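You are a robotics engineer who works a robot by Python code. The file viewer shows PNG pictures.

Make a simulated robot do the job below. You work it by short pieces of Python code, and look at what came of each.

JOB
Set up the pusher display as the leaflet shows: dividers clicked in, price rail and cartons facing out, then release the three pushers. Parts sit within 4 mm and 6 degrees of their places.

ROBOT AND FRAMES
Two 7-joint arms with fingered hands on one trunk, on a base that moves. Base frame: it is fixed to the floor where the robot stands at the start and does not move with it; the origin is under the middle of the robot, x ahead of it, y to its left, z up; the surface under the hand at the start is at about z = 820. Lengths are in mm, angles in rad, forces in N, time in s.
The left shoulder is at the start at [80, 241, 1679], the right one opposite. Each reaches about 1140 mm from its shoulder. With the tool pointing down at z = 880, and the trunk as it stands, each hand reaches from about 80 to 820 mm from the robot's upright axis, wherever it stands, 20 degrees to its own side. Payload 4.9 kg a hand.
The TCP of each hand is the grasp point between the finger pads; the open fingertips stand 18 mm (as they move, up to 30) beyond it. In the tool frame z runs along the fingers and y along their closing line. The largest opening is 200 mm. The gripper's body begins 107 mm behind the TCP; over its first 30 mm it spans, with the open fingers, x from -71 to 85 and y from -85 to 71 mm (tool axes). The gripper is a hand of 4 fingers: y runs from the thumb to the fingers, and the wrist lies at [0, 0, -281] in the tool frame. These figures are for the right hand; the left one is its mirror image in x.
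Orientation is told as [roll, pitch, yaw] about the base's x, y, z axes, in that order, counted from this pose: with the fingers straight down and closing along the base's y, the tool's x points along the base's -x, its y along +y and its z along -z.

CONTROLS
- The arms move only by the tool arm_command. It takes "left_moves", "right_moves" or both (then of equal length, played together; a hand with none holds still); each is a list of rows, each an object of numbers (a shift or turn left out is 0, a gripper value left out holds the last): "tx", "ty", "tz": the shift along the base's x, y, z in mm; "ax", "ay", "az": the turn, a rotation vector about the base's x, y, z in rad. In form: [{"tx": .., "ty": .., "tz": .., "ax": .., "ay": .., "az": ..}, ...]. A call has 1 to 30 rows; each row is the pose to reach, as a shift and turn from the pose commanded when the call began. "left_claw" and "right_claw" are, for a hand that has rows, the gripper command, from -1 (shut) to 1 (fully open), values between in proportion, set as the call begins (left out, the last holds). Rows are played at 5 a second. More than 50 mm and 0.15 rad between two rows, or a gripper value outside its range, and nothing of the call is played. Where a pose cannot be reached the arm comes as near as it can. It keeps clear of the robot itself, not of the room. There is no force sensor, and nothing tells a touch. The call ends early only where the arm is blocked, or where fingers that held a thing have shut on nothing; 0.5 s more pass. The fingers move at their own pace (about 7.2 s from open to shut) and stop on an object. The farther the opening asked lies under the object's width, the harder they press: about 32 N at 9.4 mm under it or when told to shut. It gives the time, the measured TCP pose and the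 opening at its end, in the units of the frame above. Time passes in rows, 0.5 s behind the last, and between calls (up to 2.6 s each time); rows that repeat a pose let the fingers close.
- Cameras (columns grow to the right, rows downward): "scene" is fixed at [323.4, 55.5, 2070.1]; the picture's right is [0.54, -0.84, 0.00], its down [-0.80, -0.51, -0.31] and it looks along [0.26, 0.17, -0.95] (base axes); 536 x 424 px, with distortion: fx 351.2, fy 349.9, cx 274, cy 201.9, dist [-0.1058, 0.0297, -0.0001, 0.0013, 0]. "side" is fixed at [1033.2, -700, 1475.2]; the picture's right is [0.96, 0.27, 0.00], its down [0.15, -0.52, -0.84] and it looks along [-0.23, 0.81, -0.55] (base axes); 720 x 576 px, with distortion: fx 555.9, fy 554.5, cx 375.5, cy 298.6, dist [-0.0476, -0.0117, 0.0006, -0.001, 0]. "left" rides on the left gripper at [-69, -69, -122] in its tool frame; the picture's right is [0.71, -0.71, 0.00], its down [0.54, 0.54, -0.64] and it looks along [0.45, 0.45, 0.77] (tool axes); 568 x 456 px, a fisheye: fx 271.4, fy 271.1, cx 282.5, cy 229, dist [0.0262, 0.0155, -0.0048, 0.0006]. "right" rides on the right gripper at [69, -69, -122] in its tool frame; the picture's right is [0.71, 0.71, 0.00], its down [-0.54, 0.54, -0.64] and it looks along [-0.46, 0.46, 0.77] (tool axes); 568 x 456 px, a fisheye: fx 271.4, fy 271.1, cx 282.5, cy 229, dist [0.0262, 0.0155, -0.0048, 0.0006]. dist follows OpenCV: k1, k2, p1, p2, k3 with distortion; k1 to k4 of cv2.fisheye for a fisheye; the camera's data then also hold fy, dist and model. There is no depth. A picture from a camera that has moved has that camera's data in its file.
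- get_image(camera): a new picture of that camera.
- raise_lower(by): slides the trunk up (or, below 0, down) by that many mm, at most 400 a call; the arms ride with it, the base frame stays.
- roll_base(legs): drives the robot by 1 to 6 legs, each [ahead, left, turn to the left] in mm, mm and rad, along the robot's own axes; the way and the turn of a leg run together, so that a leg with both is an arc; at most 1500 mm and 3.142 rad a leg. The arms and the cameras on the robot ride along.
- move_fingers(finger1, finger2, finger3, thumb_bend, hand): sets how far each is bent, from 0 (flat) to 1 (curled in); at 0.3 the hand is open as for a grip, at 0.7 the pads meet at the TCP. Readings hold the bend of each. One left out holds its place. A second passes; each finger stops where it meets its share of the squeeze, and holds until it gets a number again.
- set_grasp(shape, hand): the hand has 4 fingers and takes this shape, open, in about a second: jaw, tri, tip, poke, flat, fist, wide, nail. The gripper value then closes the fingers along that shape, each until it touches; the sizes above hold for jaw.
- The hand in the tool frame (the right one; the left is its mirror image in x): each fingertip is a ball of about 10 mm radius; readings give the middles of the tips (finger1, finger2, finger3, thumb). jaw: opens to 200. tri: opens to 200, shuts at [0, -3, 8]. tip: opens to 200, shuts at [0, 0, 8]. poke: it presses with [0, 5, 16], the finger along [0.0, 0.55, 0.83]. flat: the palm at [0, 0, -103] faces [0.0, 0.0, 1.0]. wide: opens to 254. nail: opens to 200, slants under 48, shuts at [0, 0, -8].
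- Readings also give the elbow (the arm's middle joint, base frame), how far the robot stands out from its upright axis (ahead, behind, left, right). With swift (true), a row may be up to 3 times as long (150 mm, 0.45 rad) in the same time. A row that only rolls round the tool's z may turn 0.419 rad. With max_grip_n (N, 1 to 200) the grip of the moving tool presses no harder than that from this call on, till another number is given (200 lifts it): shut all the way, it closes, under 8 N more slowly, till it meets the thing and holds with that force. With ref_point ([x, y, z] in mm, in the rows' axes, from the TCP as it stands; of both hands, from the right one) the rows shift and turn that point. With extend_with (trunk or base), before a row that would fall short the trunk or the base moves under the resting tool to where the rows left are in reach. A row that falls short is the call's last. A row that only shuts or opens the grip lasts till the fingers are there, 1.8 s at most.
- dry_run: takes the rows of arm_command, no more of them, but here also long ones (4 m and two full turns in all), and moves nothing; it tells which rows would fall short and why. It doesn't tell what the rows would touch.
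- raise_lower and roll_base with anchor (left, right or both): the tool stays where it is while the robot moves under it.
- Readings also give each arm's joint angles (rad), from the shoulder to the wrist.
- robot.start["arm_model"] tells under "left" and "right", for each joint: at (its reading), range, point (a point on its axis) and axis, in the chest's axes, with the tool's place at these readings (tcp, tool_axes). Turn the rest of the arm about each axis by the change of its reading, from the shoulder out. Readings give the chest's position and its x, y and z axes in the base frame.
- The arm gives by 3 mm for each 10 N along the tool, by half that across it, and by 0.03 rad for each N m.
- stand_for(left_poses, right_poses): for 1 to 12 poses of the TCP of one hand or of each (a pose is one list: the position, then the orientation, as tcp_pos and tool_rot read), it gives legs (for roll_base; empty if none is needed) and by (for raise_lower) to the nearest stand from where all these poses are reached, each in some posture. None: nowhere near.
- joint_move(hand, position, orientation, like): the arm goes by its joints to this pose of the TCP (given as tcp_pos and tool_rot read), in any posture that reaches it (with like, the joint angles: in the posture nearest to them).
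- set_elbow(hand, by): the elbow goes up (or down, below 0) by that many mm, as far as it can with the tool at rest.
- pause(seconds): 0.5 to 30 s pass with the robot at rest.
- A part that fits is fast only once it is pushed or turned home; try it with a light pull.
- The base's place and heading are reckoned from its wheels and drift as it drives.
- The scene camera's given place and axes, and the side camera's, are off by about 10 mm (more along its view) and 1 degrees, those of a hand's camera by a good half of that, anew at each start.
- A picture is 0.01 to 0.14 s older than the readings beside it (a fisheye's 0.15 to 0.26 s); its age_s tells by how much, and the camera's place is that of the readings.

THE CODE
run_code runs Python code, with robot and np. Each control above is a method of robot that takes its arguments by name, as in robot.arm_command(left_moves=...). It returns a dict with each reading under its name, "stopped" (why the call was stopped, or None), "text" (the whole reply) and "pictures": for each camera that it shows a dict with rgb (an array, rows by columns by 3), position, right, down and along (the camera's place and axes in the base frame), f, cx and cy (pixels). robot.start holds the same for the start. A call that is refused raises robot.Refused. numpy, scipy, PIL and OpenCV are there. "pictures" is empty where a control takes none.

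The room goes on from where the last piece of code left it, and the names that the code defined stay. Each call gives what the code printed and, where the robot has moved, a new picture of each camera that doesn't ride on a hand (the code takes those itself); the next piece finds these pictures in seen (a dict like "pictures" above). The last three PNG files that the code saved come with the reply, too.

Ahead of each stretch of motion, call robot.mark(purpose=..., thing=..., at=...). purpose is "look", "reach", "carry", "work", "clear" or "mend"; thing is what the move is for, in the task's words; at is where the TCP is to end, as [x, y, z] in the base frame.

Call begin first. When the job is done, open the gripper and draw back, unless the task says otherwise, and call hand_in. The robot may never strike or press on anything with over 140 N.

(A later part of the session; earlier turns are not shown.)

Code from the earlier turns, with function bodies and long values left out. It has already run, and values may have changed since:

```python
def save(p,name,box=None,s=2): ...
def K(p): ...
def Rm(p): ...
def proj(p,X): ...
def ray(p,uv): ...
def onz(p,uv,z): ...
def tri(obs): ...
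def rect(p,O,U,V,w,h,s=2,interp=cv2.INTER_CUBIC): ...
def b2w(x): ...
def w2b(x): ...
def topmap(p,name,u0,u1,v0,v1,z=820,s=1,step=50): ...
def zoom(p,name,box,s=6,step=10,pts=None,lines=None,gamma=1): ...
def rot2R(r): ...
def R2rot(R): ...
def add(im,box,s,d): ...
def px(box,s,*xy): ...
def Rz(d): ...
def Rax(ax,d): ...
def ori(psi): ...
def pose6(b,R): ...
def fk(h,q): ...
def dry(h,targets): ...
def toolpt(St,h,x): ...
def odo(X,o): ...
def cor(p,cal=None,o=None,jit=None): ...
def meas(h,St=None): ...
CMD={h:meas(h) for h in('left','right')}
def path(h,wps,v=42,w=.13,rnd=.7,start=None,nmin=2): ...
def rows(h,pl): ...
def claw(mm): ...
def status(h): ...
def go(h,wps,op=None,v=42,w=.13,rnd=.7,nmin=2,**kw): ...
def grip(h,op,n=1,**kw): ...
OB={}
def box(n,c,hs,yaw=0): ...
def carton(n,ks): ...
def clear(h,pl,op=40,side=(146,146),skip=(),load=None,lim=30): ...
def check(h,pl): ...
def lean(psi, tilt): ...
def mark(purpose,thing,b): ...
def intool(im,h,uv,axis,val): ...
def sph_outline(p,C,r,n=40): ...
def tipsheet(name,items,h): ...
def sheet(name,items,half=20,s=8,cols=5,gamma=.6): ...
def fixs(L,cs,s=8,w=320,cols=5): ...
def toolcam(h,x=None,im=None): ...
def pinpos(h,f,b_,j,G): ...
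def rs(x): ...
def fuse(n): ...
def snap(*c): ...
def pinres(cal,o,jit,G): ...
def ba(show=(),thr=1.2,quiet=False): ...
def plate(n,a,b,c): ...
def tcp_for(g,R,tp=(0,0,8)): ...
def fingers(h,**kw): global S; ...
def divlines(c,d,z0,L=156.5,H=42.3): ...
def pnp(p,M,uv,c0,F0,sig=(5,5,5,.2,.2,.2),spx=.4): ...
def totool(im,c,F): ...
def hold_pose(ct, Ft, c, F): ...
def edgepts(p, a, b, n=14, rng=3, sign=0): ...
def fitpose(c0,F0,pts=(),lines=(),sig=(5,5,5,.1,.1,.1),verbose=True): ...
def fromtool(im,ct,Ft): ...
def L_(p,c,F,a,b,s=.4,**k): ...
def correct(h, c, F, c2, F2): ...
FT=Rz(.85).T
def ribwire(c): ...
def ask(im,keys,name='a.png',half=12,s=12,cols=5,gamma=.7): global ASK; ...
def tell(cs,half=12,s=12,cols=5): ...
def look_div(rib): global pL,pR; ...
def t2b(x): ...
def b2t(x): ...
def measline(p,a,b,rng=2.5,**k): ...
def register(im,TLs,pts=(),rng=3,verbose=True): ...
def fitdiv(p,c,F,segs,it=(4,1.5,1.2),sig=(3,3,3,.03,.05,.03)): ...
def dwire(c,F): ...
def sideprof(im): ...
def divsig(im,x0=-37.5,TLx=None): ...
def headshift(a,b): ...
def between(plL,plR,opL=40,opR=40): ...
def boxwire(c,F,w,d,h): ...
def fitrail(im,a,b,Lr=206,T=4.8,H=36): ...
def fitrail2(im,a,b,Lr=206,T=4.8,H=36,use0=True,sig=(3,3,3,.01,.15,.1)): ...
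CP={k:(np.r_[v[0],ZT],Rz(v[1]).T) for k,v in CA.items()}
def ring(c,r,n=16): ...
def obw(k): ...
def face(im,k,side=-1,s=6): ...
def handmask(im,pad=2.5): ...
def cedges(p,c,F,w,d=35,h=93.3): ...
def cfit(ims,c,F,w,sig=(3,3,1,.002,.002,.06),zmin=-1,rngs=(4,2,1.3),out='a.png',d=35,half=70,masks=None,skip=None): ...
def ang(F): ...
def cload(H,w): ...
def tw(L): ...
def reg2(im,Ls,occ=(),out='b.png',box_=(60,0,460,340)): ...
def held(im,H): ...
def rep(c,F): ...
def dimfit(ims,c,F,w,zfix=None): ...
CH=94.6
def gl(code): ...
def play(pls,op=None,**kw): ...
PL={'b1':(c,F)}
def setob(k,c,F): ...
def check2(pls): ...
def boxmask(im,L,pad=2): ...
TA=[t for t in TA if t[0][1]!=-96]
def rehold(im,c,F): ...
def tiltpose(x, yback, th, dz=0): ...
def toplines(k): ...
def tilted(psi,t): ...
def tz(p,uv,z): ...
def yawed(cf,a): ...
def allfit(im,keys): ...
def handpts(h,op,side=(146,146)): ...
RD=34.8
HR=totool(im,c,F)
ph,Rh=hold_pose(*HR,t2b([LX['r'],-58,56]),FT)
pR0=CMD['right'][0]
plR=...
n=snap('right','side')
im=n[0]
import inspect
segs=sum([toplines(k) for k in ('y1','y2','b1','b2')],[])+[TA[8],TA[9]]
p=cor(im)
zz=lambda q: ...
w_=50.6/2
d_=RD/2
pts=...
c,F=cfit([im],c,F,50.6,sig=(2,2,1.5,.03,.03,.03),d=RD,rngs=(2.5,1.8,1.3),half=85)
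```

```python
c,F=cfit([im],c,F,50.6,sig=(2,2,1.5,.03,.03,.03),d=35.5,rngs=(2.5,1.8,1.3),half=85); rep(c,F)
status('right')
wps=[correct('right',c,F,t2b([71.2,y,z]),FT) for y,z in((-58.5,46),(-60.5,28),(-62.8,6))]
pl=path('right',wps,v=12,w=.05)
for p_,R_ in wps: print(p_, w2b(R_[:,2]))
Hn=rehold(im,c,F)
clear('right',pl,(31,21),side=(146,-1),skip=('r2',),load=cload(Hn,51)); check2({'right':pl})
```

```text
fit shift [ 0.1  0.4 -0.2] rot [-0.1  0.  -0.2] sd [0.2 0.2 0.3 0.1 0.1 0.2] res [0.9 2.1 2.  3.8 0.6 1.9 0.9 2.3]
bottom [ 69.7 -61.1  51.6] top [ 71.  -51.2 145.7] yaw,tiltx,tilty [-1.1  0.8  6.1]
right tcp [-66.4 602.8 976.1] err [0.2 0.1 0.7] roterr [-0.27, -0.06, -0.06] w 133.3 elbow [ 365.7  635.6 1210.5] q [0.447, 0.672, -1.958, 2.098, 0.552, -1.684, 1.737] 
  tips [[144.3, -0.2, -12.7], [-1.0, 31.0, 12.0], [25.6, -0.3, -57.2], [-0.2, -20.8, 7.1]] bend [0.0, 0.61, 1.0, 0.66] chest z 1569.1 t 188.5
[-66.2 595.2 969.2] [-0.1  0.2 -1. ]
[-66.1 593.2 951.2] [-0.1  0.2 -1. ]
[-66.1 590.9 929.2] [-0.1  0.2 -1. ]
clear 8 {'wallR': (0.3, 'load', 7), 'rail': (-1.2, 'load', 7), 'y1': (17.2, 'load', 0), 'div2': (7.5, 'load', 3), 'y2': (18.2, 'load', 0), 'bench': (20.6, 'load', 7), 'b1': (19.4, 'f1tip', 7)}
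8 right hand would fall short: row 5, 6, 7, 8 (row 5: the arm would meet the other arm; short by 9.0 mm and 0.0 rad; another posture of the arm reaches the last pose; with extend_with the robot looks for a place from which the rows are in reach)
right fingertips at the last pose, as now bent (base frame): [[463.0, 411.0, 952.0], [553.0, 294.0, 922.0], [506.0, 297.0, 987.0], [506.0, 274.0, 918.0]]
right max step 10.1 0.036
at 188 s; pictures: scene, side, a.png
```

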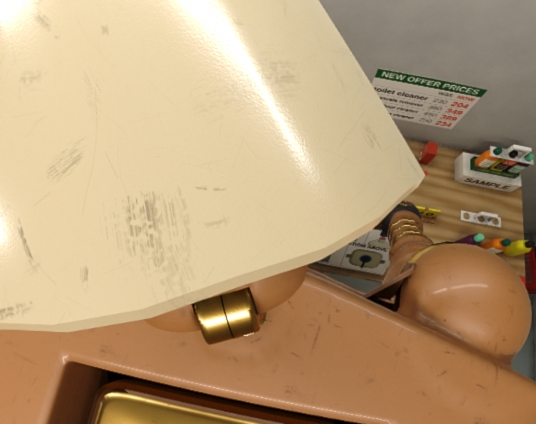

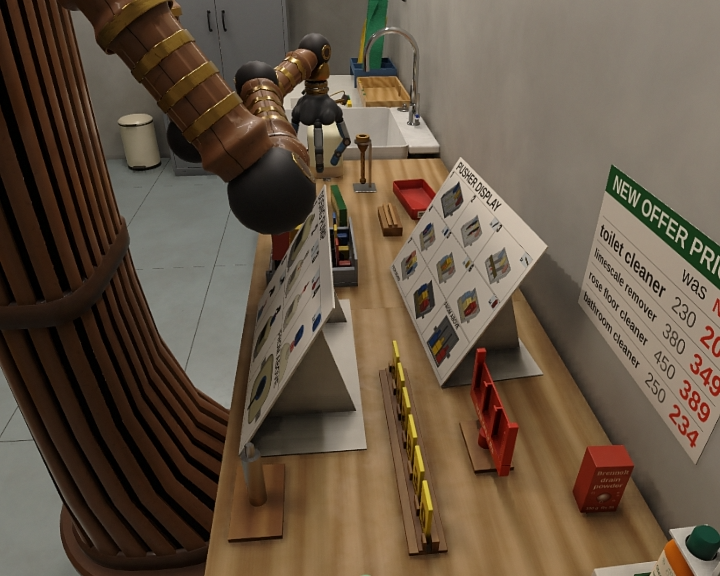

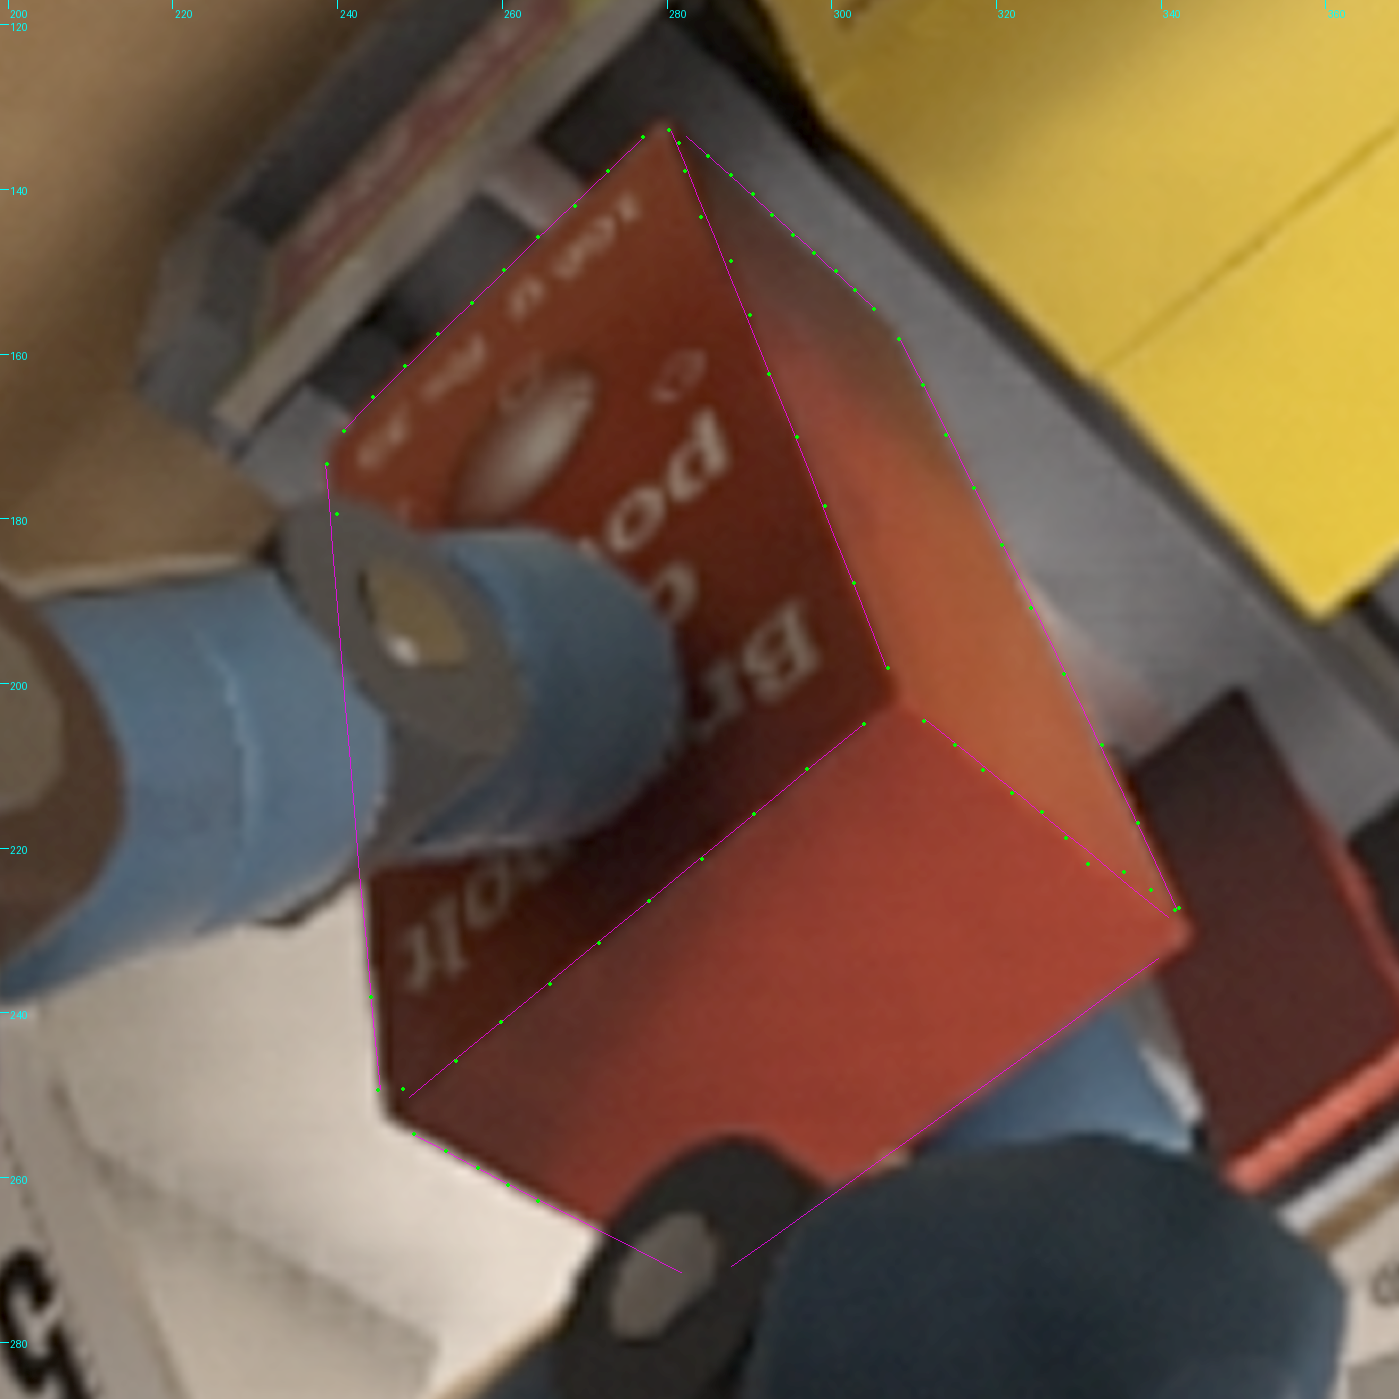

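```python
for th in (2,3,4,5):
    wps=[correct('right',c,F,*tiltpose(71.2,y+17.75,t_,z)) for y,z,t_ in((-59,44,5),(-60.5,28,th),(-62.8,6,th),(-63.6,-3,th))]
    pl=path('right',wps,v=12,w=.05); print(th); check2({'right':pl})
print({k:(np.round(v[0]).tolist(),np.round(v[-1]).tolist()) for k,v in OB.items()})
```

```text
2
7 every row is in reach
right fingertips at the last pose, as now bent (base frame): [[466.0, 413.0, 945.0], [555.0, 295.0, 913.0], [510.0, 299.0, 979.0], [508.0, 275.0, 911.0]]
right max step 10.2 0.026
3
7 every row is in reach
right fingertips at the last pose, as now bent (base frame): [[468.0, 414.0, 945.0], [557.0, 295.0, 913.0], [513.0, 300.0, 980.0], [510.0, 276.0, 912.0]]
right max step 10.0 0.022
4
7 every row is in reach
right fingertips at the last pose, as now bent (base frame): [[470.0, 414.0, 945.0], [558.0, 296.0, 913.0], [515.0, 301.0, 980.0], [511.0, 276.0, 913.0]]
right max step 9.9 0.018
5
7 every row is in reach
right fingertips at the last pose, as now bent (base frame): [[472.0, 415.0, 946.0], [560.0, 296.0, 913.0], [518.0, 302.0, 981.0], [512.0, 277.0, 914.0]]
right max step 9.8 0.014
{'leafP': ([105.0, 944.0, 951.0], [210.0, 150.0, 2.0]), 'leafD': ([240.0, 634.0, 948.0], [210.0, 152.0, 2.0]), 'wall': ([0.0, 1179.0, 1200.0], [2000.0, 50.0, 800.0]), 'bench': ([50.0, 824.0, 797.0], [920.0, 297.0, 20.0]), 'backwall': ([-136.0, 763.0, 851.0], [109.0, 4.0, 34.0]), 'wallL': ([-237.0, 668.0, 839.0], [7.0, 97.0, 22.0]), 'wallR': ([-32.0, 671.0, 839.0], [7.0, 97.0, 22.0]), 'pb': ([-206.0, 722.0, 870.0], [18.0, 3.0, 41.0]), 'py': ([-139.0, 724.0, 870.0], [18.0, 3.0, 41.0]), 'pr': ([-67.0, 725.0, 870.0], [18.0, 3.0, 41.0]), 'rail': ([-133.0, 578.0, 846.0], [103.0, 2.0, 18.0]), 'railstand': ([-338.0, 874.0, 833.0], [74.0, 26.0, 16.0]), 'green':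 ([-410.0, 743.0, 848.0], [88.0, 10.0, 28.0]), 'funnel': ([-606.0, 820.0, 900.0], [27.0, 27.0, 83.0]), 'bottle': ([-765.0, 718.0, 920.0], [68.0, 55.0, 105.0]), 'pump': ([-765.0, 705.0, 1060.0], [28.0, 50.0, 70.0]), 'bin': ([-480.0, 985.0, 838.0], [105.0, 55.0, 18.0]), 'redstand': ([456.0, 934.0, 881.0], [84.0, 7.0, 64.0]), 'pin': ([530.0, 596.0, 876.0], [14.0, 14.0, 58.0]), 'sample': ([835.0, 1060.0, 900.0], [130.0, 70.0, 150.0]), 'bottles': ([830.0, 710.0, 900.0], [115.0, 25.0, 85.0]), 'tiles': ([450.0, 814.0, 856.0], [170.0, 5.0, 39.0]), 'b1': ([-205.0, 597.0, 876.0], [22.0, 18.0, 47.0]), 'b2': ([-206.0, 634.0, 876.0], [22.0, 18.0, 47.0]), 'y1': ([-137.0, 599.0, 876.0], [29.0, 18.0, 47.0]), 'r1': ([570.0, 1062.0, 868.0], [25.0, 17.0, 47.0]), 'sup113': ([113.0, 684.0, 909.0], [3.0, 100.0, 25.0]), 'sup365': ([365.0, 688.0, 909.0], [3.0, 100.0, 25.0]), 'tilebase': ([440.0, 814.0, 820.0], [173.0, 25.0, 3.0]), 'div1': ([-175.0, 662.0, 852.0], [2.0, 78.0, 22.0]), 'div2': ([-100.0, 662.0, 852.0], [2.0, 78.0, 22.0]), 'y2': ([-137.0, 634.0, 876.0], [29.0, 18.0, 47.0])}
at 188 s; pictures: scene, side
```

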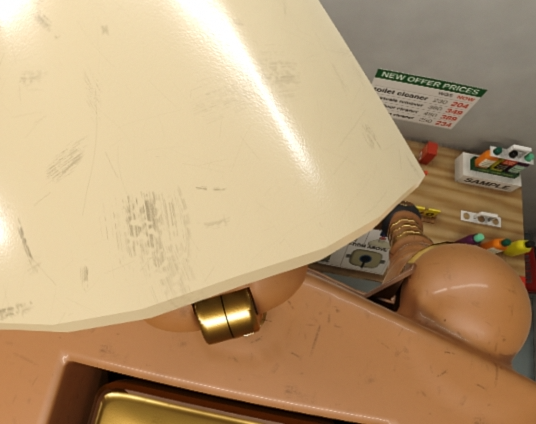

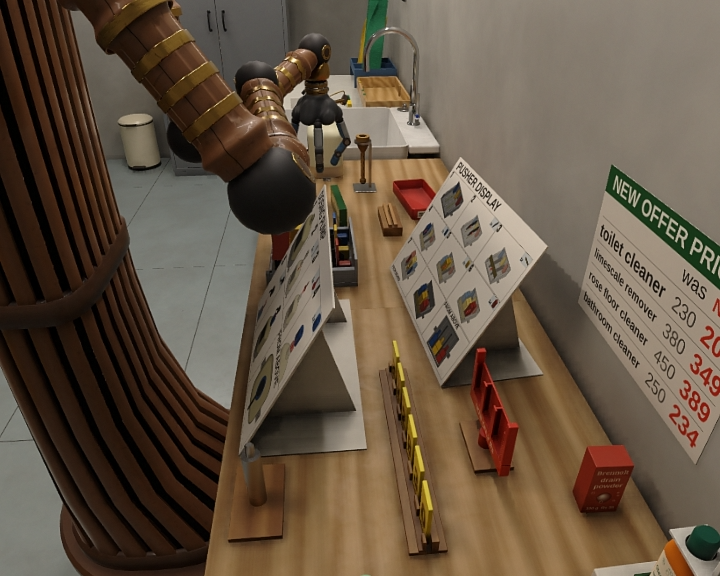

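```python
wps=[correct('right',c,F,*tiltpose(70.6,y+17.75,t_,z)) for y,z,t_ in((-59,44,4),(-60.3,28,2.5),(-62.2,7,2.5),(-62.8,0.5,2.5))]
pl=path('right',wps,v=11,w=.05)
mark('carry','red carton (front)',wps[-1][0]); play({'right':pl})
im,=snap('right')
register(im,segs,rng=4)
HR=Hn; c,F=held(im,HR); rep(c,F)
c,F=cfit([im],c,F,50.6,sig=(2,2,1.5,.03,.03,.03),d=35.5,rngs=(3,1.8,1.3),half=100); rep(c,F)
```

```text
right tcp [-67.  594.5 924.1] err [-0.3 -0.5 -1.3] roterr [-0.28, -0.02, -0.01] w 133.3 elbow [ 364.   628.7 1203.5] q [0.438, 0.663, -2.061, 2.023, 0.443, -1.6, 1.759] 
  tips [[144.3, -0.2, -12.7], [-1.0, 31.0, 12.0], [25.6, -0.3, -57.2], [-0.2, -20.8, 7.1]] bend [0.0, 0.61, 1.0, 0.66] chest z 1568.8 t 190.3
snap ['right77']
reg right77 [-1.   1.9 -1.4] [-0.16, 0.12, -0.02] [1.2 1.8 3.3 1.5 1.3 0.9 1.  1.6 3.1 1.8 4.2 1.6 2.4 4.2 5.1 3.9 3.  3.5]
bottom [ 70.8 -63.5   2.7] top [ 70.9 -58.7  97.2] yaw,tiltx,tilty [-0.3  0.   2.9]
fit shift [-0.4 -0.4  0.5] rot [ 0.1 -0.1  0.4] sd [0.2 0.2 0.4 0.2 0.1 0.3] res [3.  1.9 3.9 2.  1.4 3.1 3.7 3.6]
bottom [ 70.5 -64.    3.2] top [ 70.4 -59.4  97.7] yaw,tiltx,tilty [ 0.  -0.1  2.8]
at 190 s; pictures: scene, side, a.png
```

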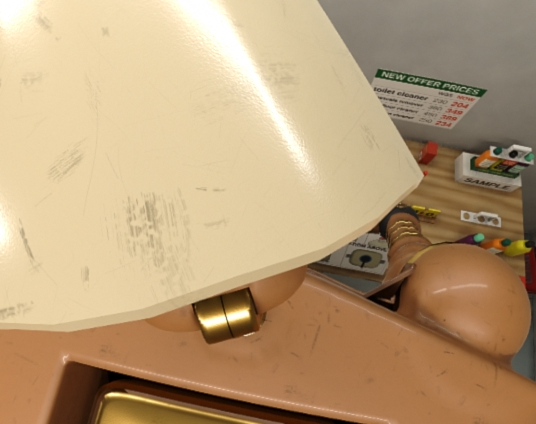

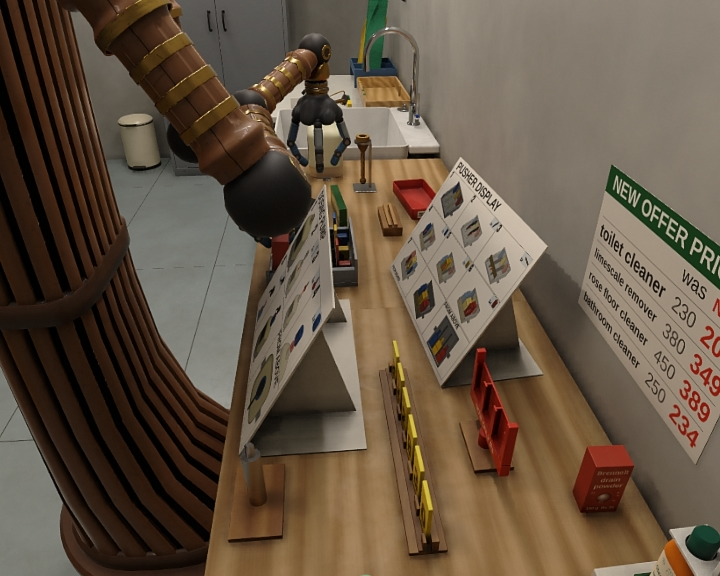

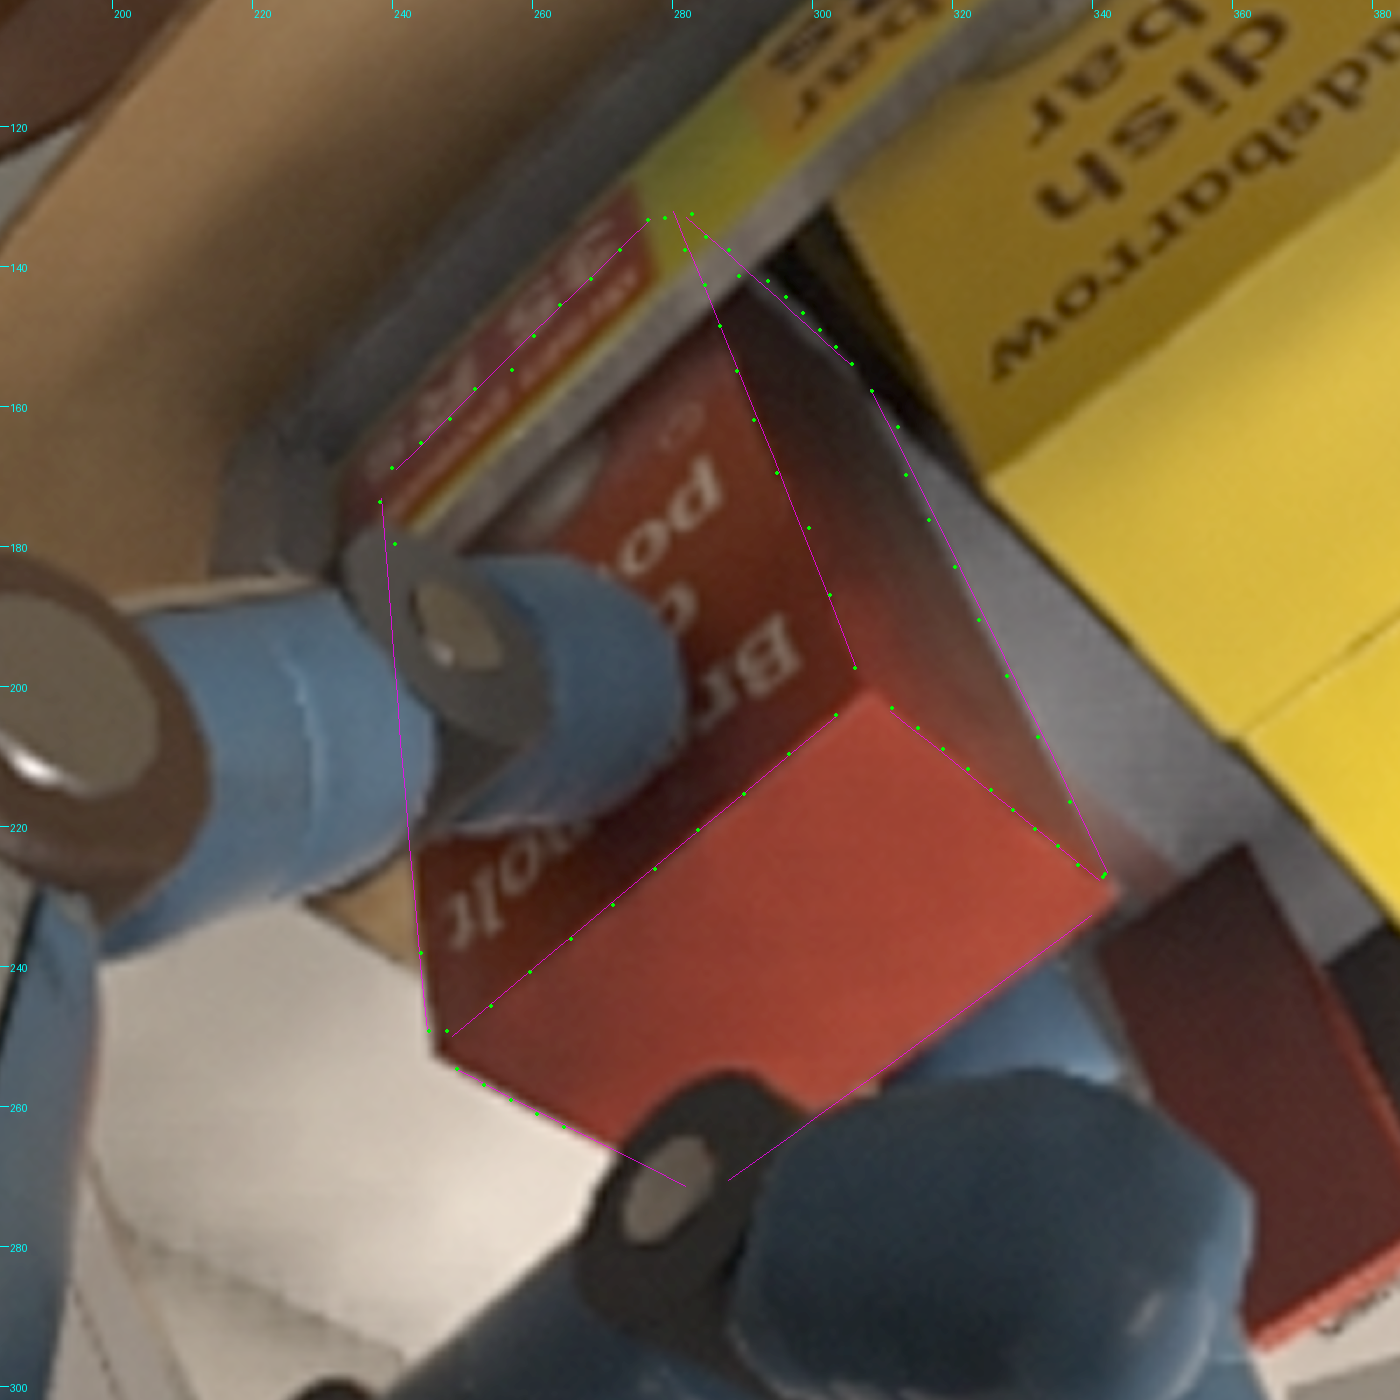

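```python
p_,R_=CMD['right']
tgt=p_+np.array([.2,0,-2.4])
mark('carry','red carton (front)',tgt); play({'right':[(tgt,R_)]})
mark('clear','red carton (front)',tgt); fingers('right',finger2=.575,thumb_bend=.595)
im,=snap('right')
register(im,segs,rng=4)
c,F=cfit([im],t2b([70.6,-63.8,.5]),FT,50.6,sig=(2,2,1.,.02,.01,.03),d=35.5,zmin=45,rngs=(4,2,1.3),half=100); rep(c,F)
```

```text
right tcp [-66.6 595.4 922.1] err [-0.1  0.4 -0.9] roterr [-0.34, -0.03, -0.0] w 133.3 elbow [ 365.9  628.8 1204.3] q [0.44, 0.663, -2.065, 2.018, 0.442, -1.593, 1.758] 
  tips [[144.3, -0.2, -12.7], [-1.0, 31.0, 12.0], [25.6, -0.3, -57.2], [-0.2, -20.8, 7.1]] bend [0.0, 0.61, 1.0, 0.66] chest z 1568.8 t 190.8
right tcp [-66.6 595.2 922.5] err [-0.1  0.2 -0.5] roterr [-0.34, -0.03, -0.0] w 136.5 elbow [ 365.9  628.8 1204.3] q [0.442, 0.663, -2.065, 2.018, 0.443, -1.595, 1.758] 
  tips [[144.3, -0.2, -12.7], [0.0, 43.8, 10.4], [25.6, -0.3, -57.2], [0.0, -37.5, 7.7]] bend [0.0, 0.56, 1.0, 0.59] chest z 1568.8 t 192.0
snap ['right78']
reg right78 [-1.4  1.6 -1.9] [-0.23, -0.0, -0.04] [1.7 2.9 2.9 1.6 1.1 0.9 1.5 2.3 3.  1.9 3.3 3.4 3.2 3.5 5.7 5.  3.9 2.1]
fit shift [ 0.8  0.7 -1.5] rot [-0.1 -0.3 -0.3] sd [0.4 0.6 0.3 0.4 0.2 0.3] res [3.1 1.7 1.4 0.4 3.2 1.  0.6]
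bottom [ 71.4 -63.1  -1. ] top [ 70.9 -63.   93.6] yaw,tiltx,tilty [-0.3 -0.3  0.1]
at 192 s; pictures: scene, side, a.png
```

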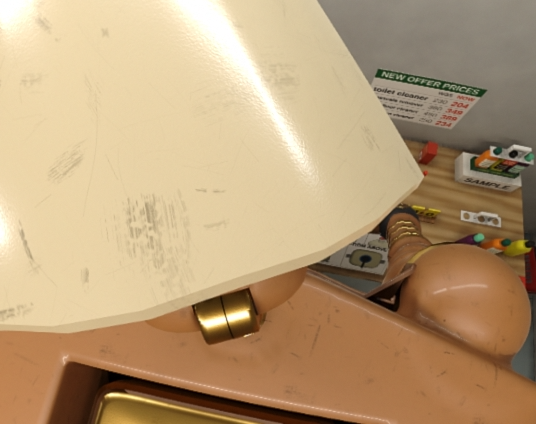

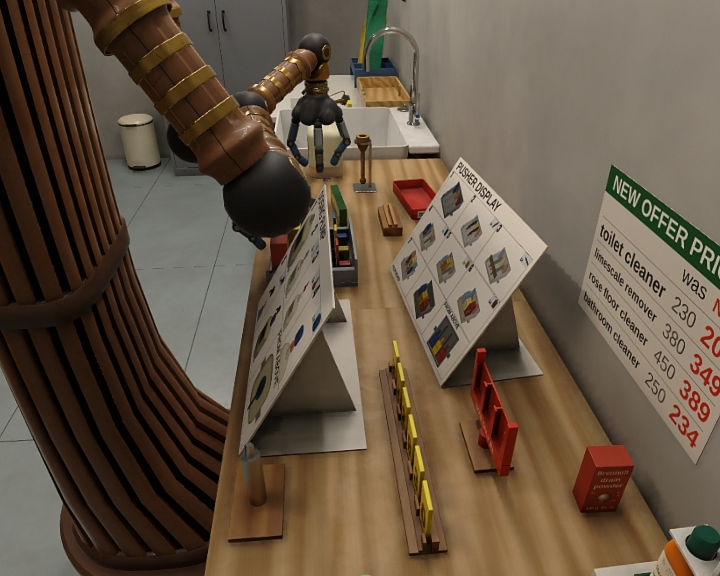

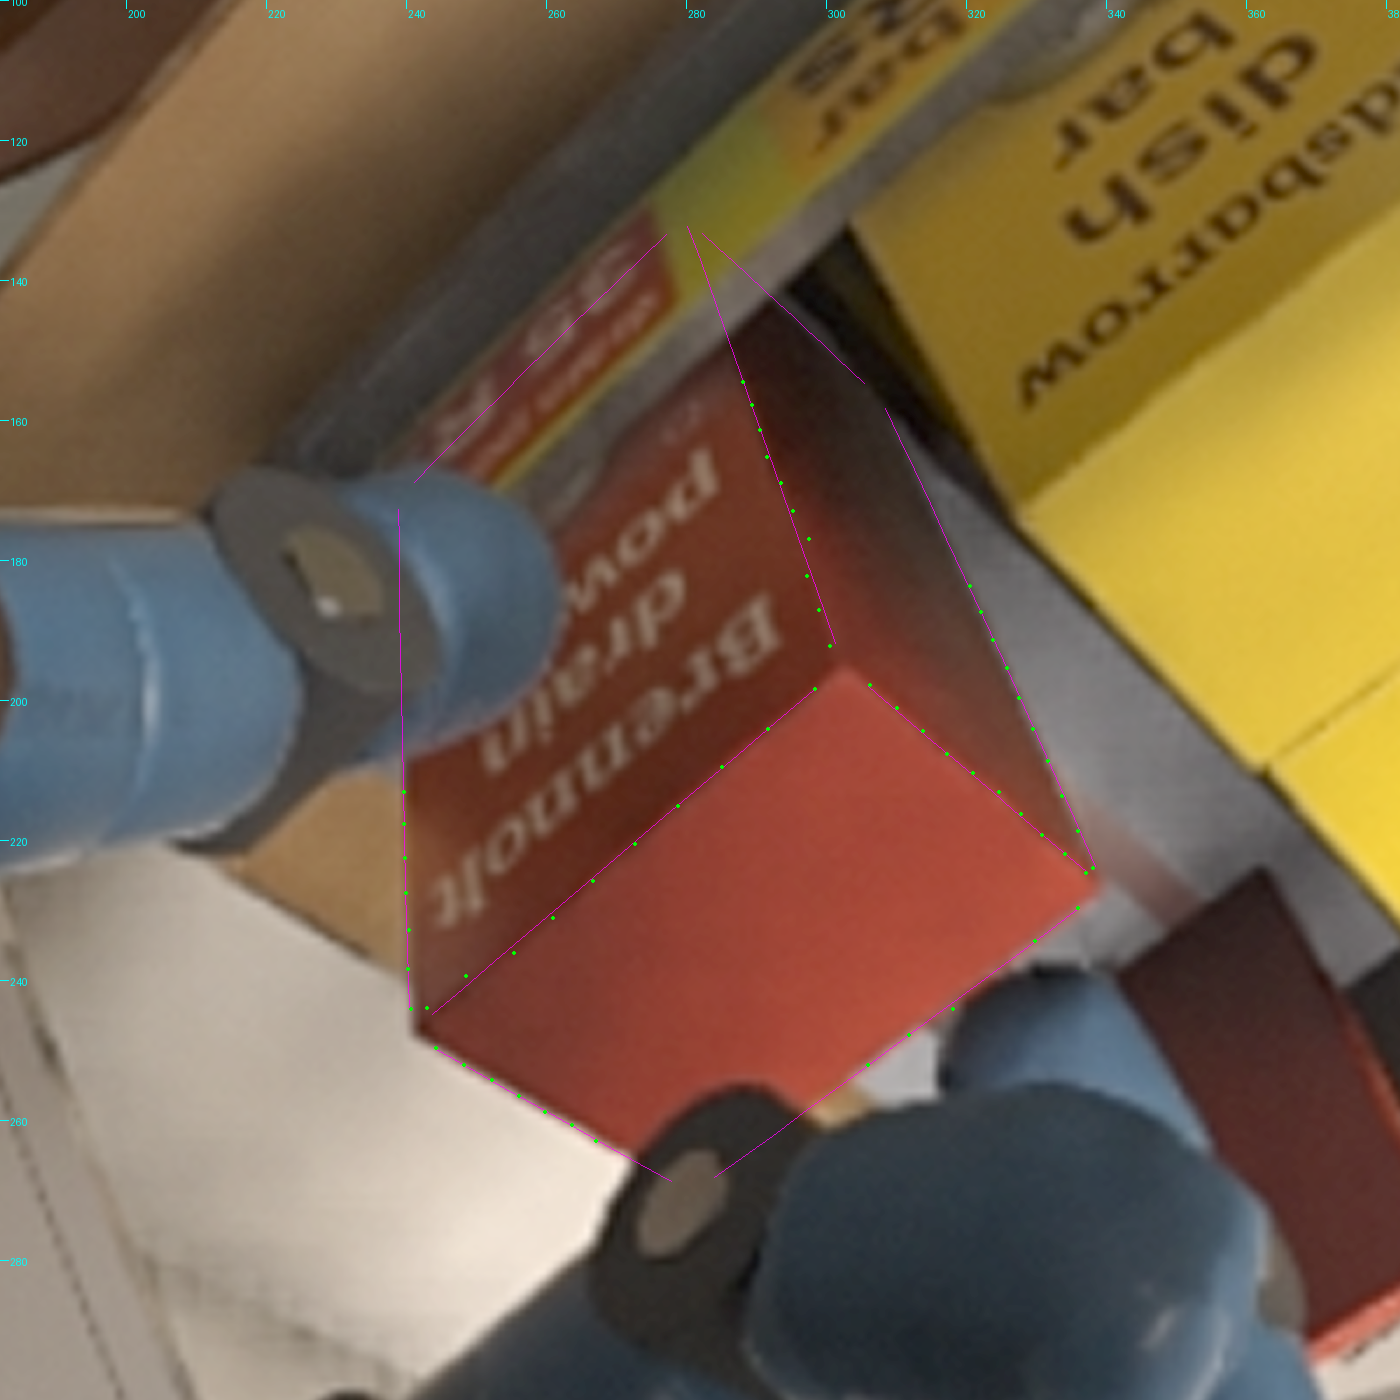

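```python
PL['r2']=(t2b([71.0,-63.2,.5]),Rz(ang(F)[0]).T); setob('r2',*PL['r2'])
print(CP['r1'])
p_,R_=CMD['right']
wps=[(p_+[0,0,35],R_),((-74,650,1010),ori(-89)),((-72,815,1030),ori(-88)),((60,855,1035),ori(-75)),((440,872,1035),ori(-20)),((555,960,1020),ori(-5)),((570,1040,990),ori(-2.6)),((570,1048,962),ori(-2.6))]
pl=path('right',wps,v=42,w=.13)
clear('right',pl,(44,37.5),side=(146,-1),lim=45); check2({'right':pl})
```

```text
(array([ 569.8, 1062. ,  817.5]), array([[ 0.,  1.,  0.],
       [-1.,  0.,  0.],
       [ 0.,  0.,  1.]]))
clear 27 {'b1': (28.2, 'f1tip', 0), 'b2': (35.0, 'f1tip', 0), 'y1': (35.3, 'thtip', 0), 'y2': (31.2, 'f2tip', 0), 'r2': (10.4, 'thtip', 0), 'leafD': (30.2, 'f1tip', 18), 'wall': (18.0, 'lobe', 26), 'r1': (33.3, 'thtip', 26), 'redstand': (36.2, 'f1tip', 26)}
27 every row is in reach
right fingertips at the last pose, as now bent (base frame): [[1047.0, -187.0, 974.0], [1170.0, -99.0, 951.0], [1159.0, -148.0, 1018.0], [1196.0, -175.0, 953.0]]
right max step 41.4 0.104
at 192 s; pictures: scene, side
```

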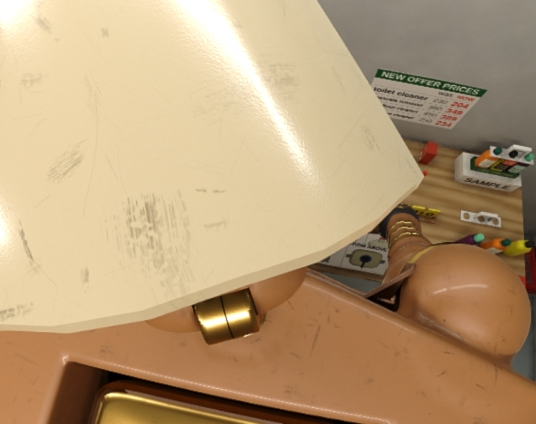

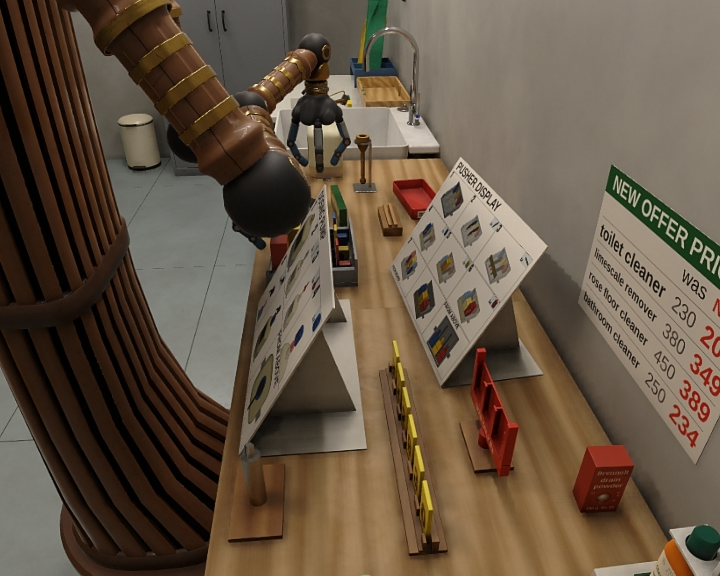

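```python
wps[-2]=((570,1035,990),ori(-2.6)); wps[-1]=((571,1042,962),ori(-2.6))
pl=path('right',wps,v=42,w=.13)
mark('reach','red carton (rear)',wps[-1][0]); play({'right':pl})
im,sd=snap('right','side')
c,F=CP['r1']
zoom(cor(im),'a.png',(110,0,510,400),3,20,lines=boxwire(c,F,50.6,35.2,CH),gamma=.7)
zoom(cor(sd),'b.png',(440,250,720,560),4,20,gamma=.8)
```

```text
right tcp [ 569.1 1043.6  960.1] err [-1.9  1.6 -1.9] roterr [0.06, 0.11, -0.18] w 136.8 elbow [ 600.5  656.  1407.3] q [0.949, 1.222, -1.822, 1.049, 1.375, -1.183, -1.326] 
  tips [[144.3, -0.2, -12.7], [-0.1, 41.3, 8.7], [25.6, -0.3, -57.2], [0.0, -37.5, 7.7]] bend [0.0, 0.57, 1.0, 0.59] chest z 1568.9 t 198.4
snap ['right79', 'side79']
at 198 s; pictures: scene, side, a.png, b.png
```

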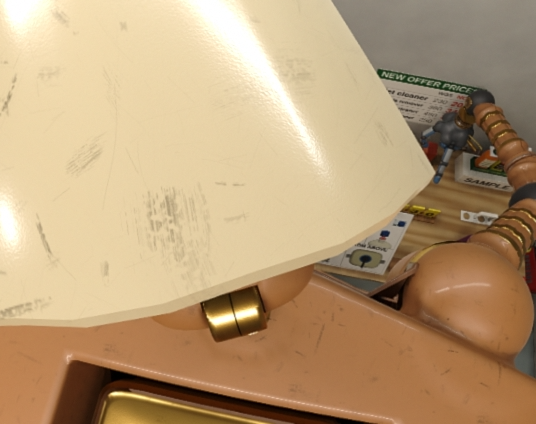

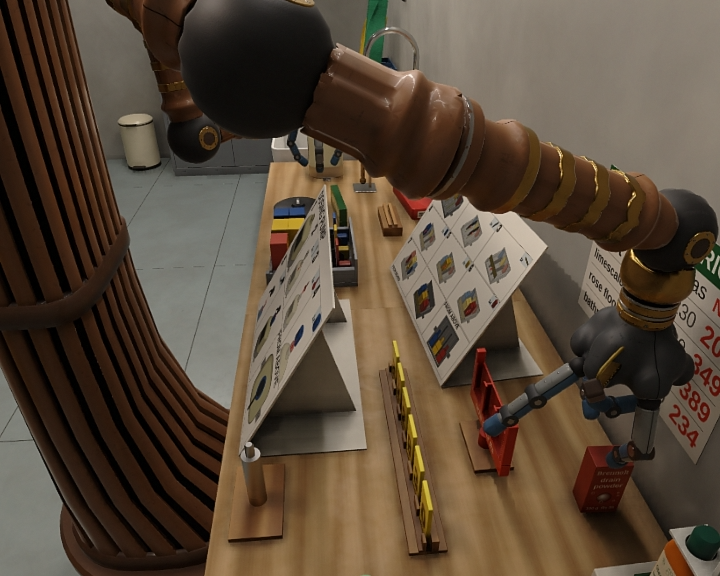

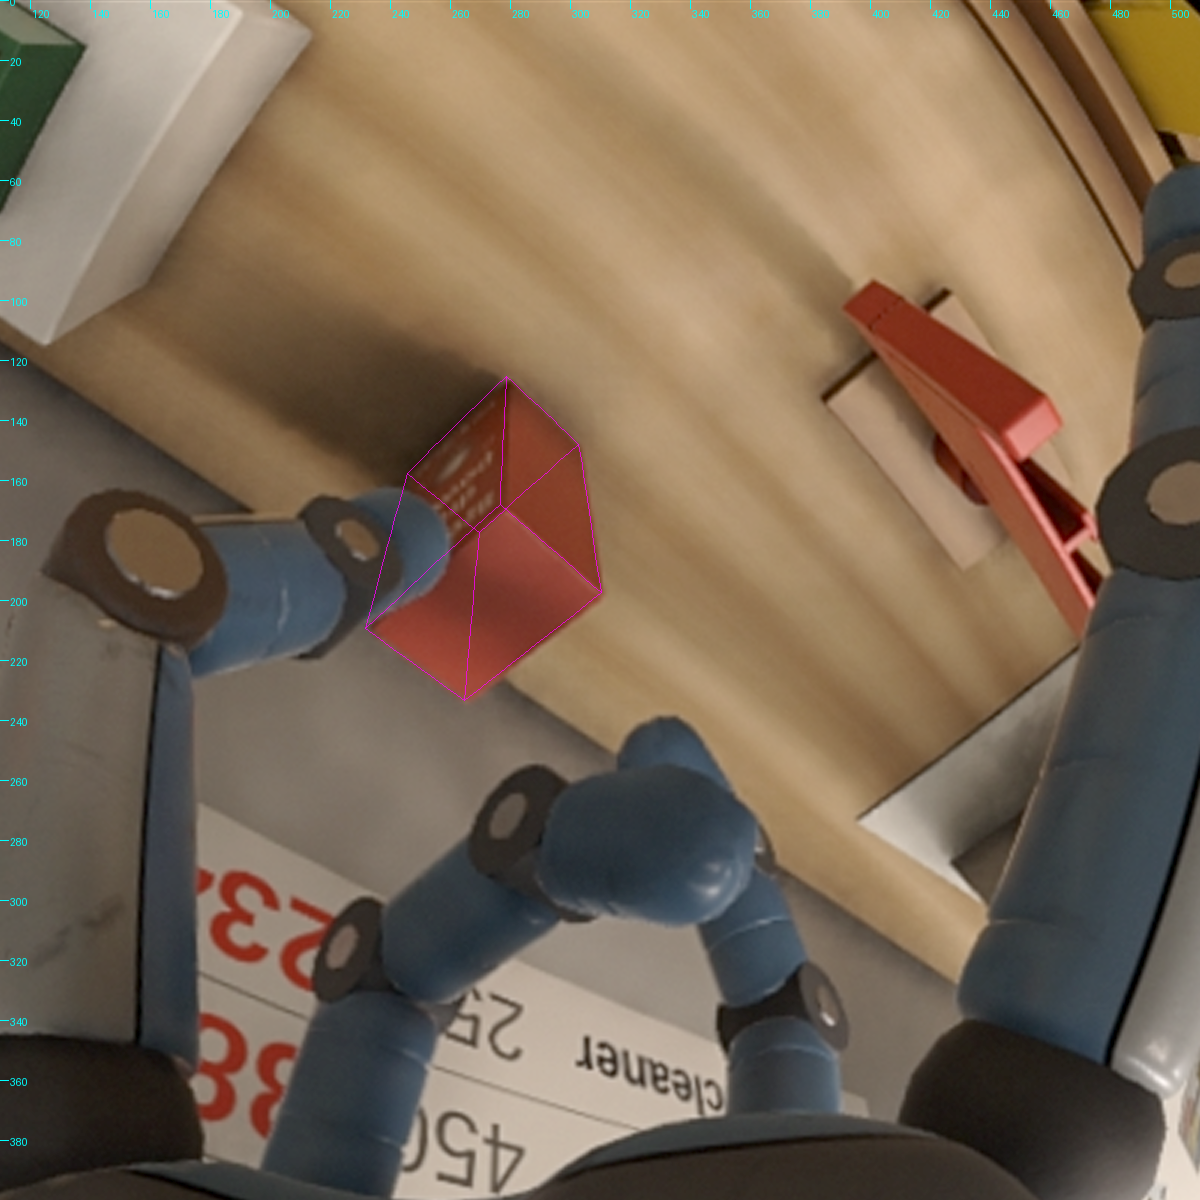

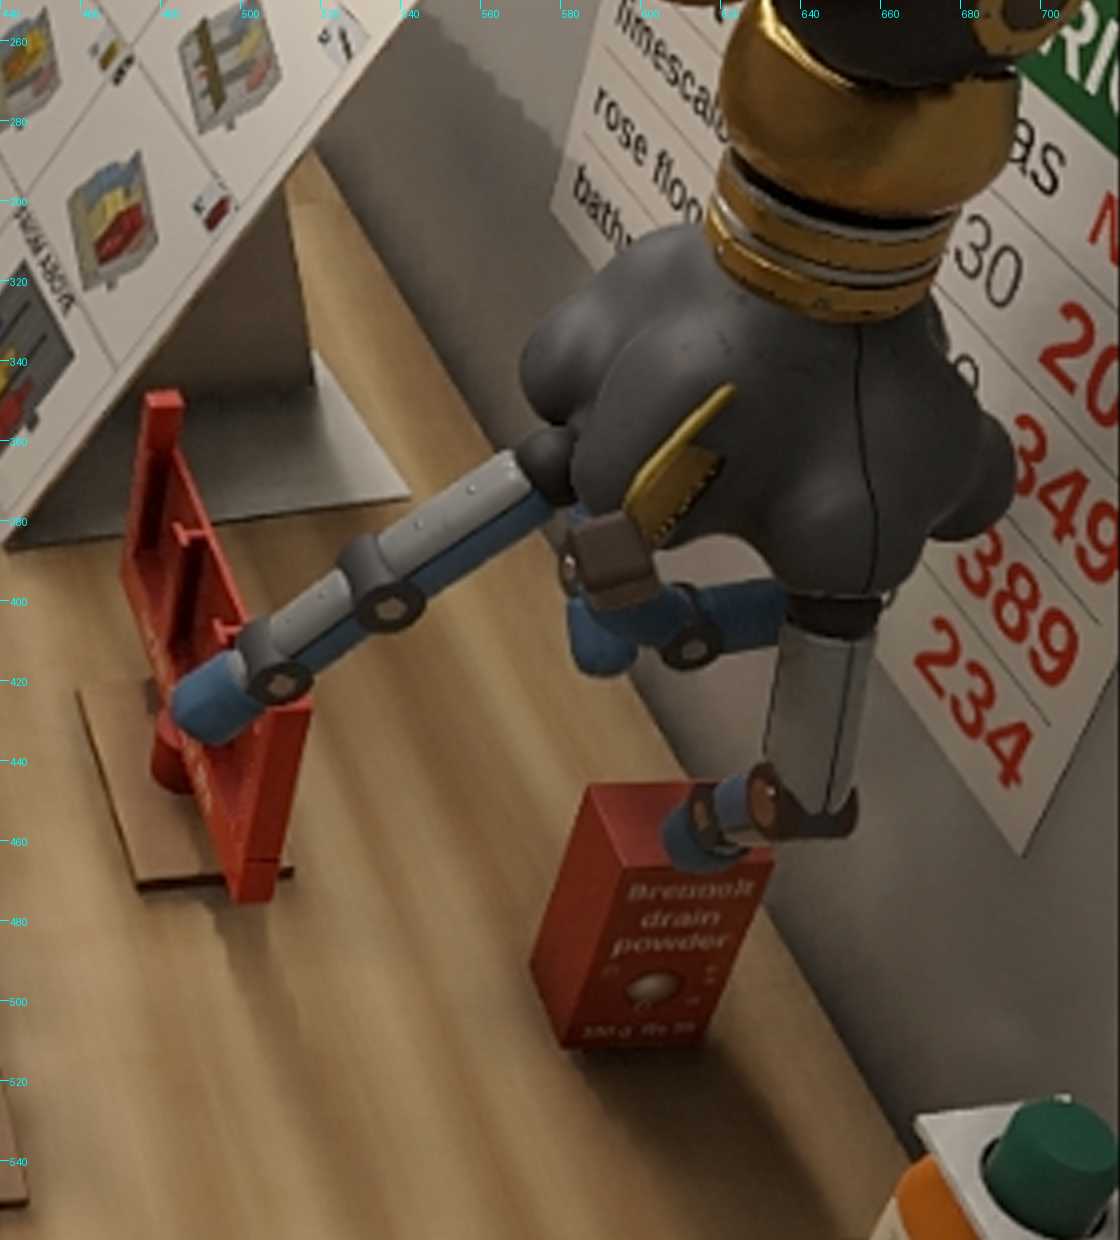

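```python
c,F=cfit([im],*CP['r1'],50.6,d=35.2,sig=(3,3,1.5,.002,.002,.06),rngs=(3,2,1.3)); print(c,ang(F))
p=cor(im); zz=lambda q:np.array(q)/3+[110,0]
for q in ((0,340),(250,508),(510,682),(960,985)): print('table edge',tz(p,zz(q),817.5))
for q in ((1045,393),(1062,423),(1022,460),(1003,435)): print('stand top',tz(p,zz(q),944))
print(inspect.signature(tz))
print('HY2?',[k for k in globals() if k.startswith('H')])
```

```text
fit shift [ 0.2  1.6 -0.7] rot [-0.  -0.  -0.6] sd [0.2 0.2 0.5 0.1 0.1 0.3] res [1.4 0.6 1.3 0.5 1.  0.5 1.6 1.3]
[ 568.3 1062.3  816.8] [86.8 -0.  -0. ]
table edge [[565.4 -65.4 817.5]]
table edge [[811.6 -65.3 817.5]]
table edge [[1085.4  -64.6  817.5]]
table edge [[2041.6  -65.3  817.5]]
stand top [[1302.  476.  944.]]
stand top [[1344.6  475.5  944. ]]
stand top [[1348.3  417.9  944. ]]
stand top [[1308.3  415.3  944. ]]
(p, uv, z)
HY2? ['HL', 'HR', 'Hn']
at 198 s; pictures: a.png
```

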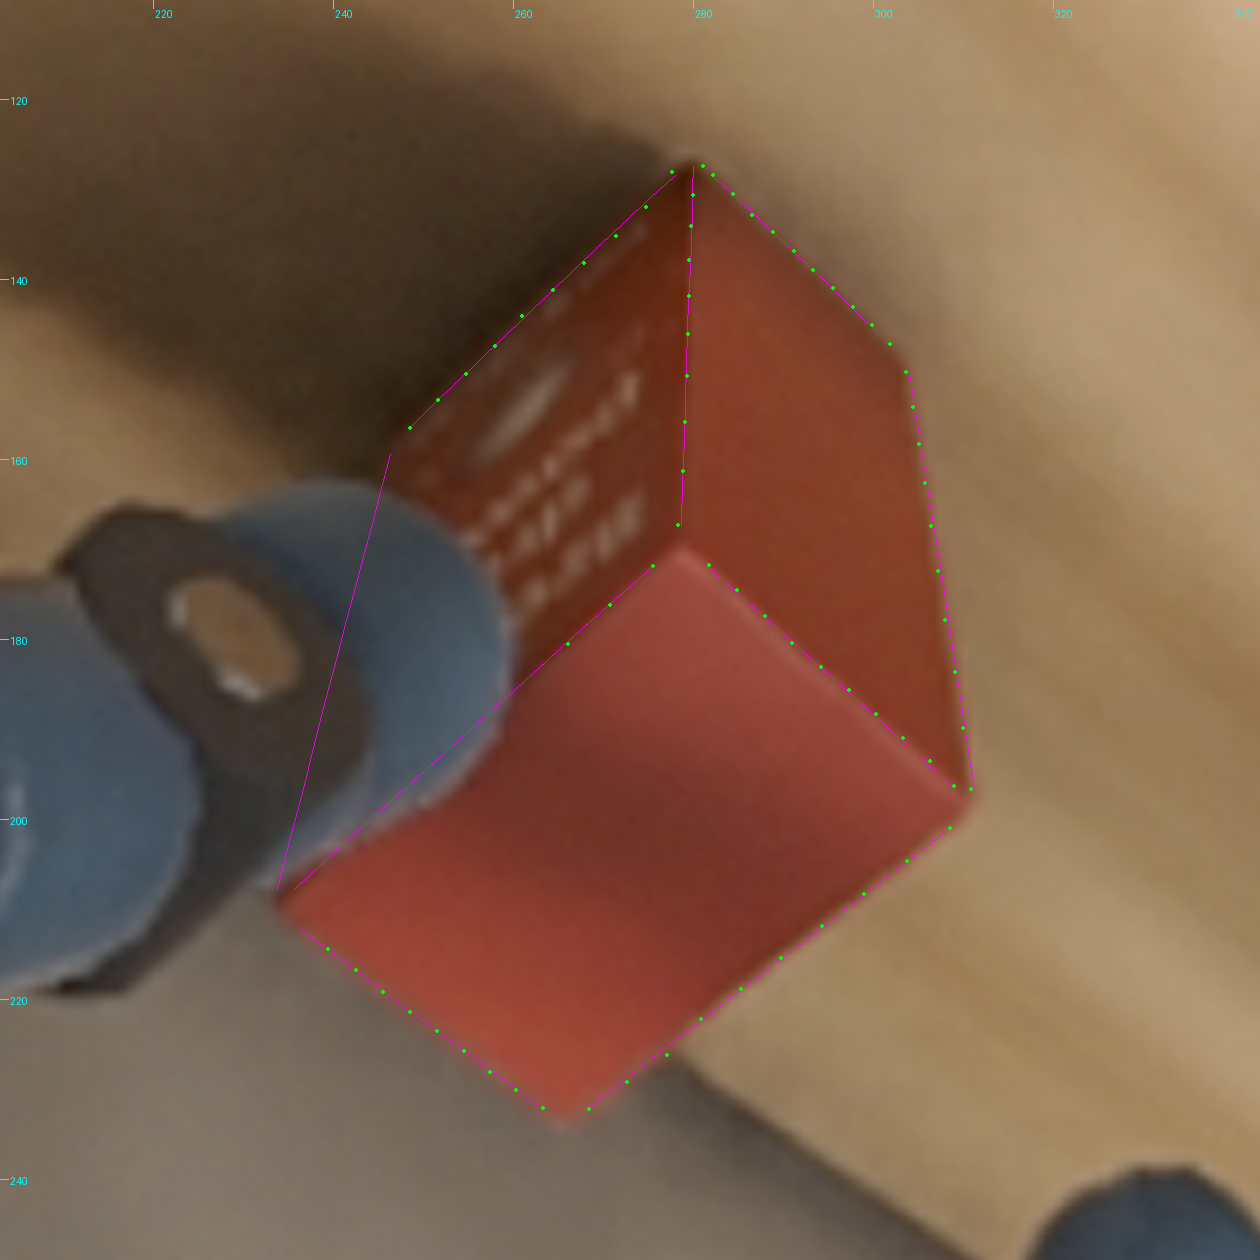

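```python
for q in ((0,340),(250,508),(510,682),(960,985)): print('table edge',t2b(tz(p,zz(q),-10.6)[0]))
for q in ((1045,393),(1062,423),(1022,460),(1003,435)): print('stand top',t2b(tz(p,zz(q),944-828.1)[0]))
# poster corner (lower right) by two views
def tri2(obs):
    A=np.zeros((3,3)); b=np.zeros(3)
    for p_,uv in obs:
        d=ray(p_,np.array(uv,float)).reshape(3); M=np.eye(3)-np.outer(d,d); A+=M; b+=M@p_['position']
    X=np.linalg.solve(A,b); return w2b(X),[np.linalg.norm(proj(p_,X)[0]-uv).round(1) for p_,uv in obs]
print('poster corner',tri2([(p,zz((198,802))),(cor(sd),np.array((1022,855))/4+[440,250])]))
print('stand corner',tri2([(p,zz((1003,435))),(cor(sd),np.array((310,708))/4+[440,250])]))
print(HR)
```

```text
table edge [ 741.5 1138.   817.5]
table edge [ 625.7 1136.3  817.5]
table edge [ 496.9 1134.   817.5]
table edge [  47.2 1127.7  817.5]
stand top [538.  929.5 944. ]
stand top [529.4 929.4 944. ]
stand top [528.5 941.  944. ]
stand top [536.5 941.6 944. ]
poster corner (array([ 595.7, 1168.5,  918.2]), [np.float64(4.9), np.float64(3.6)])
stand corner (array([536.5, 941.6, 942.2]), [np.float64(1.8), np.float64(0.9)])
(array([-9.4, -8.2, 91. ]), array([[-1. , -0. , -0.1],
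       [-0. ,  1. ,  0.2],
       [ 0.1,  0.2, -1. ]]))
at 198 s; pictures: none, as the robot has not moved
```

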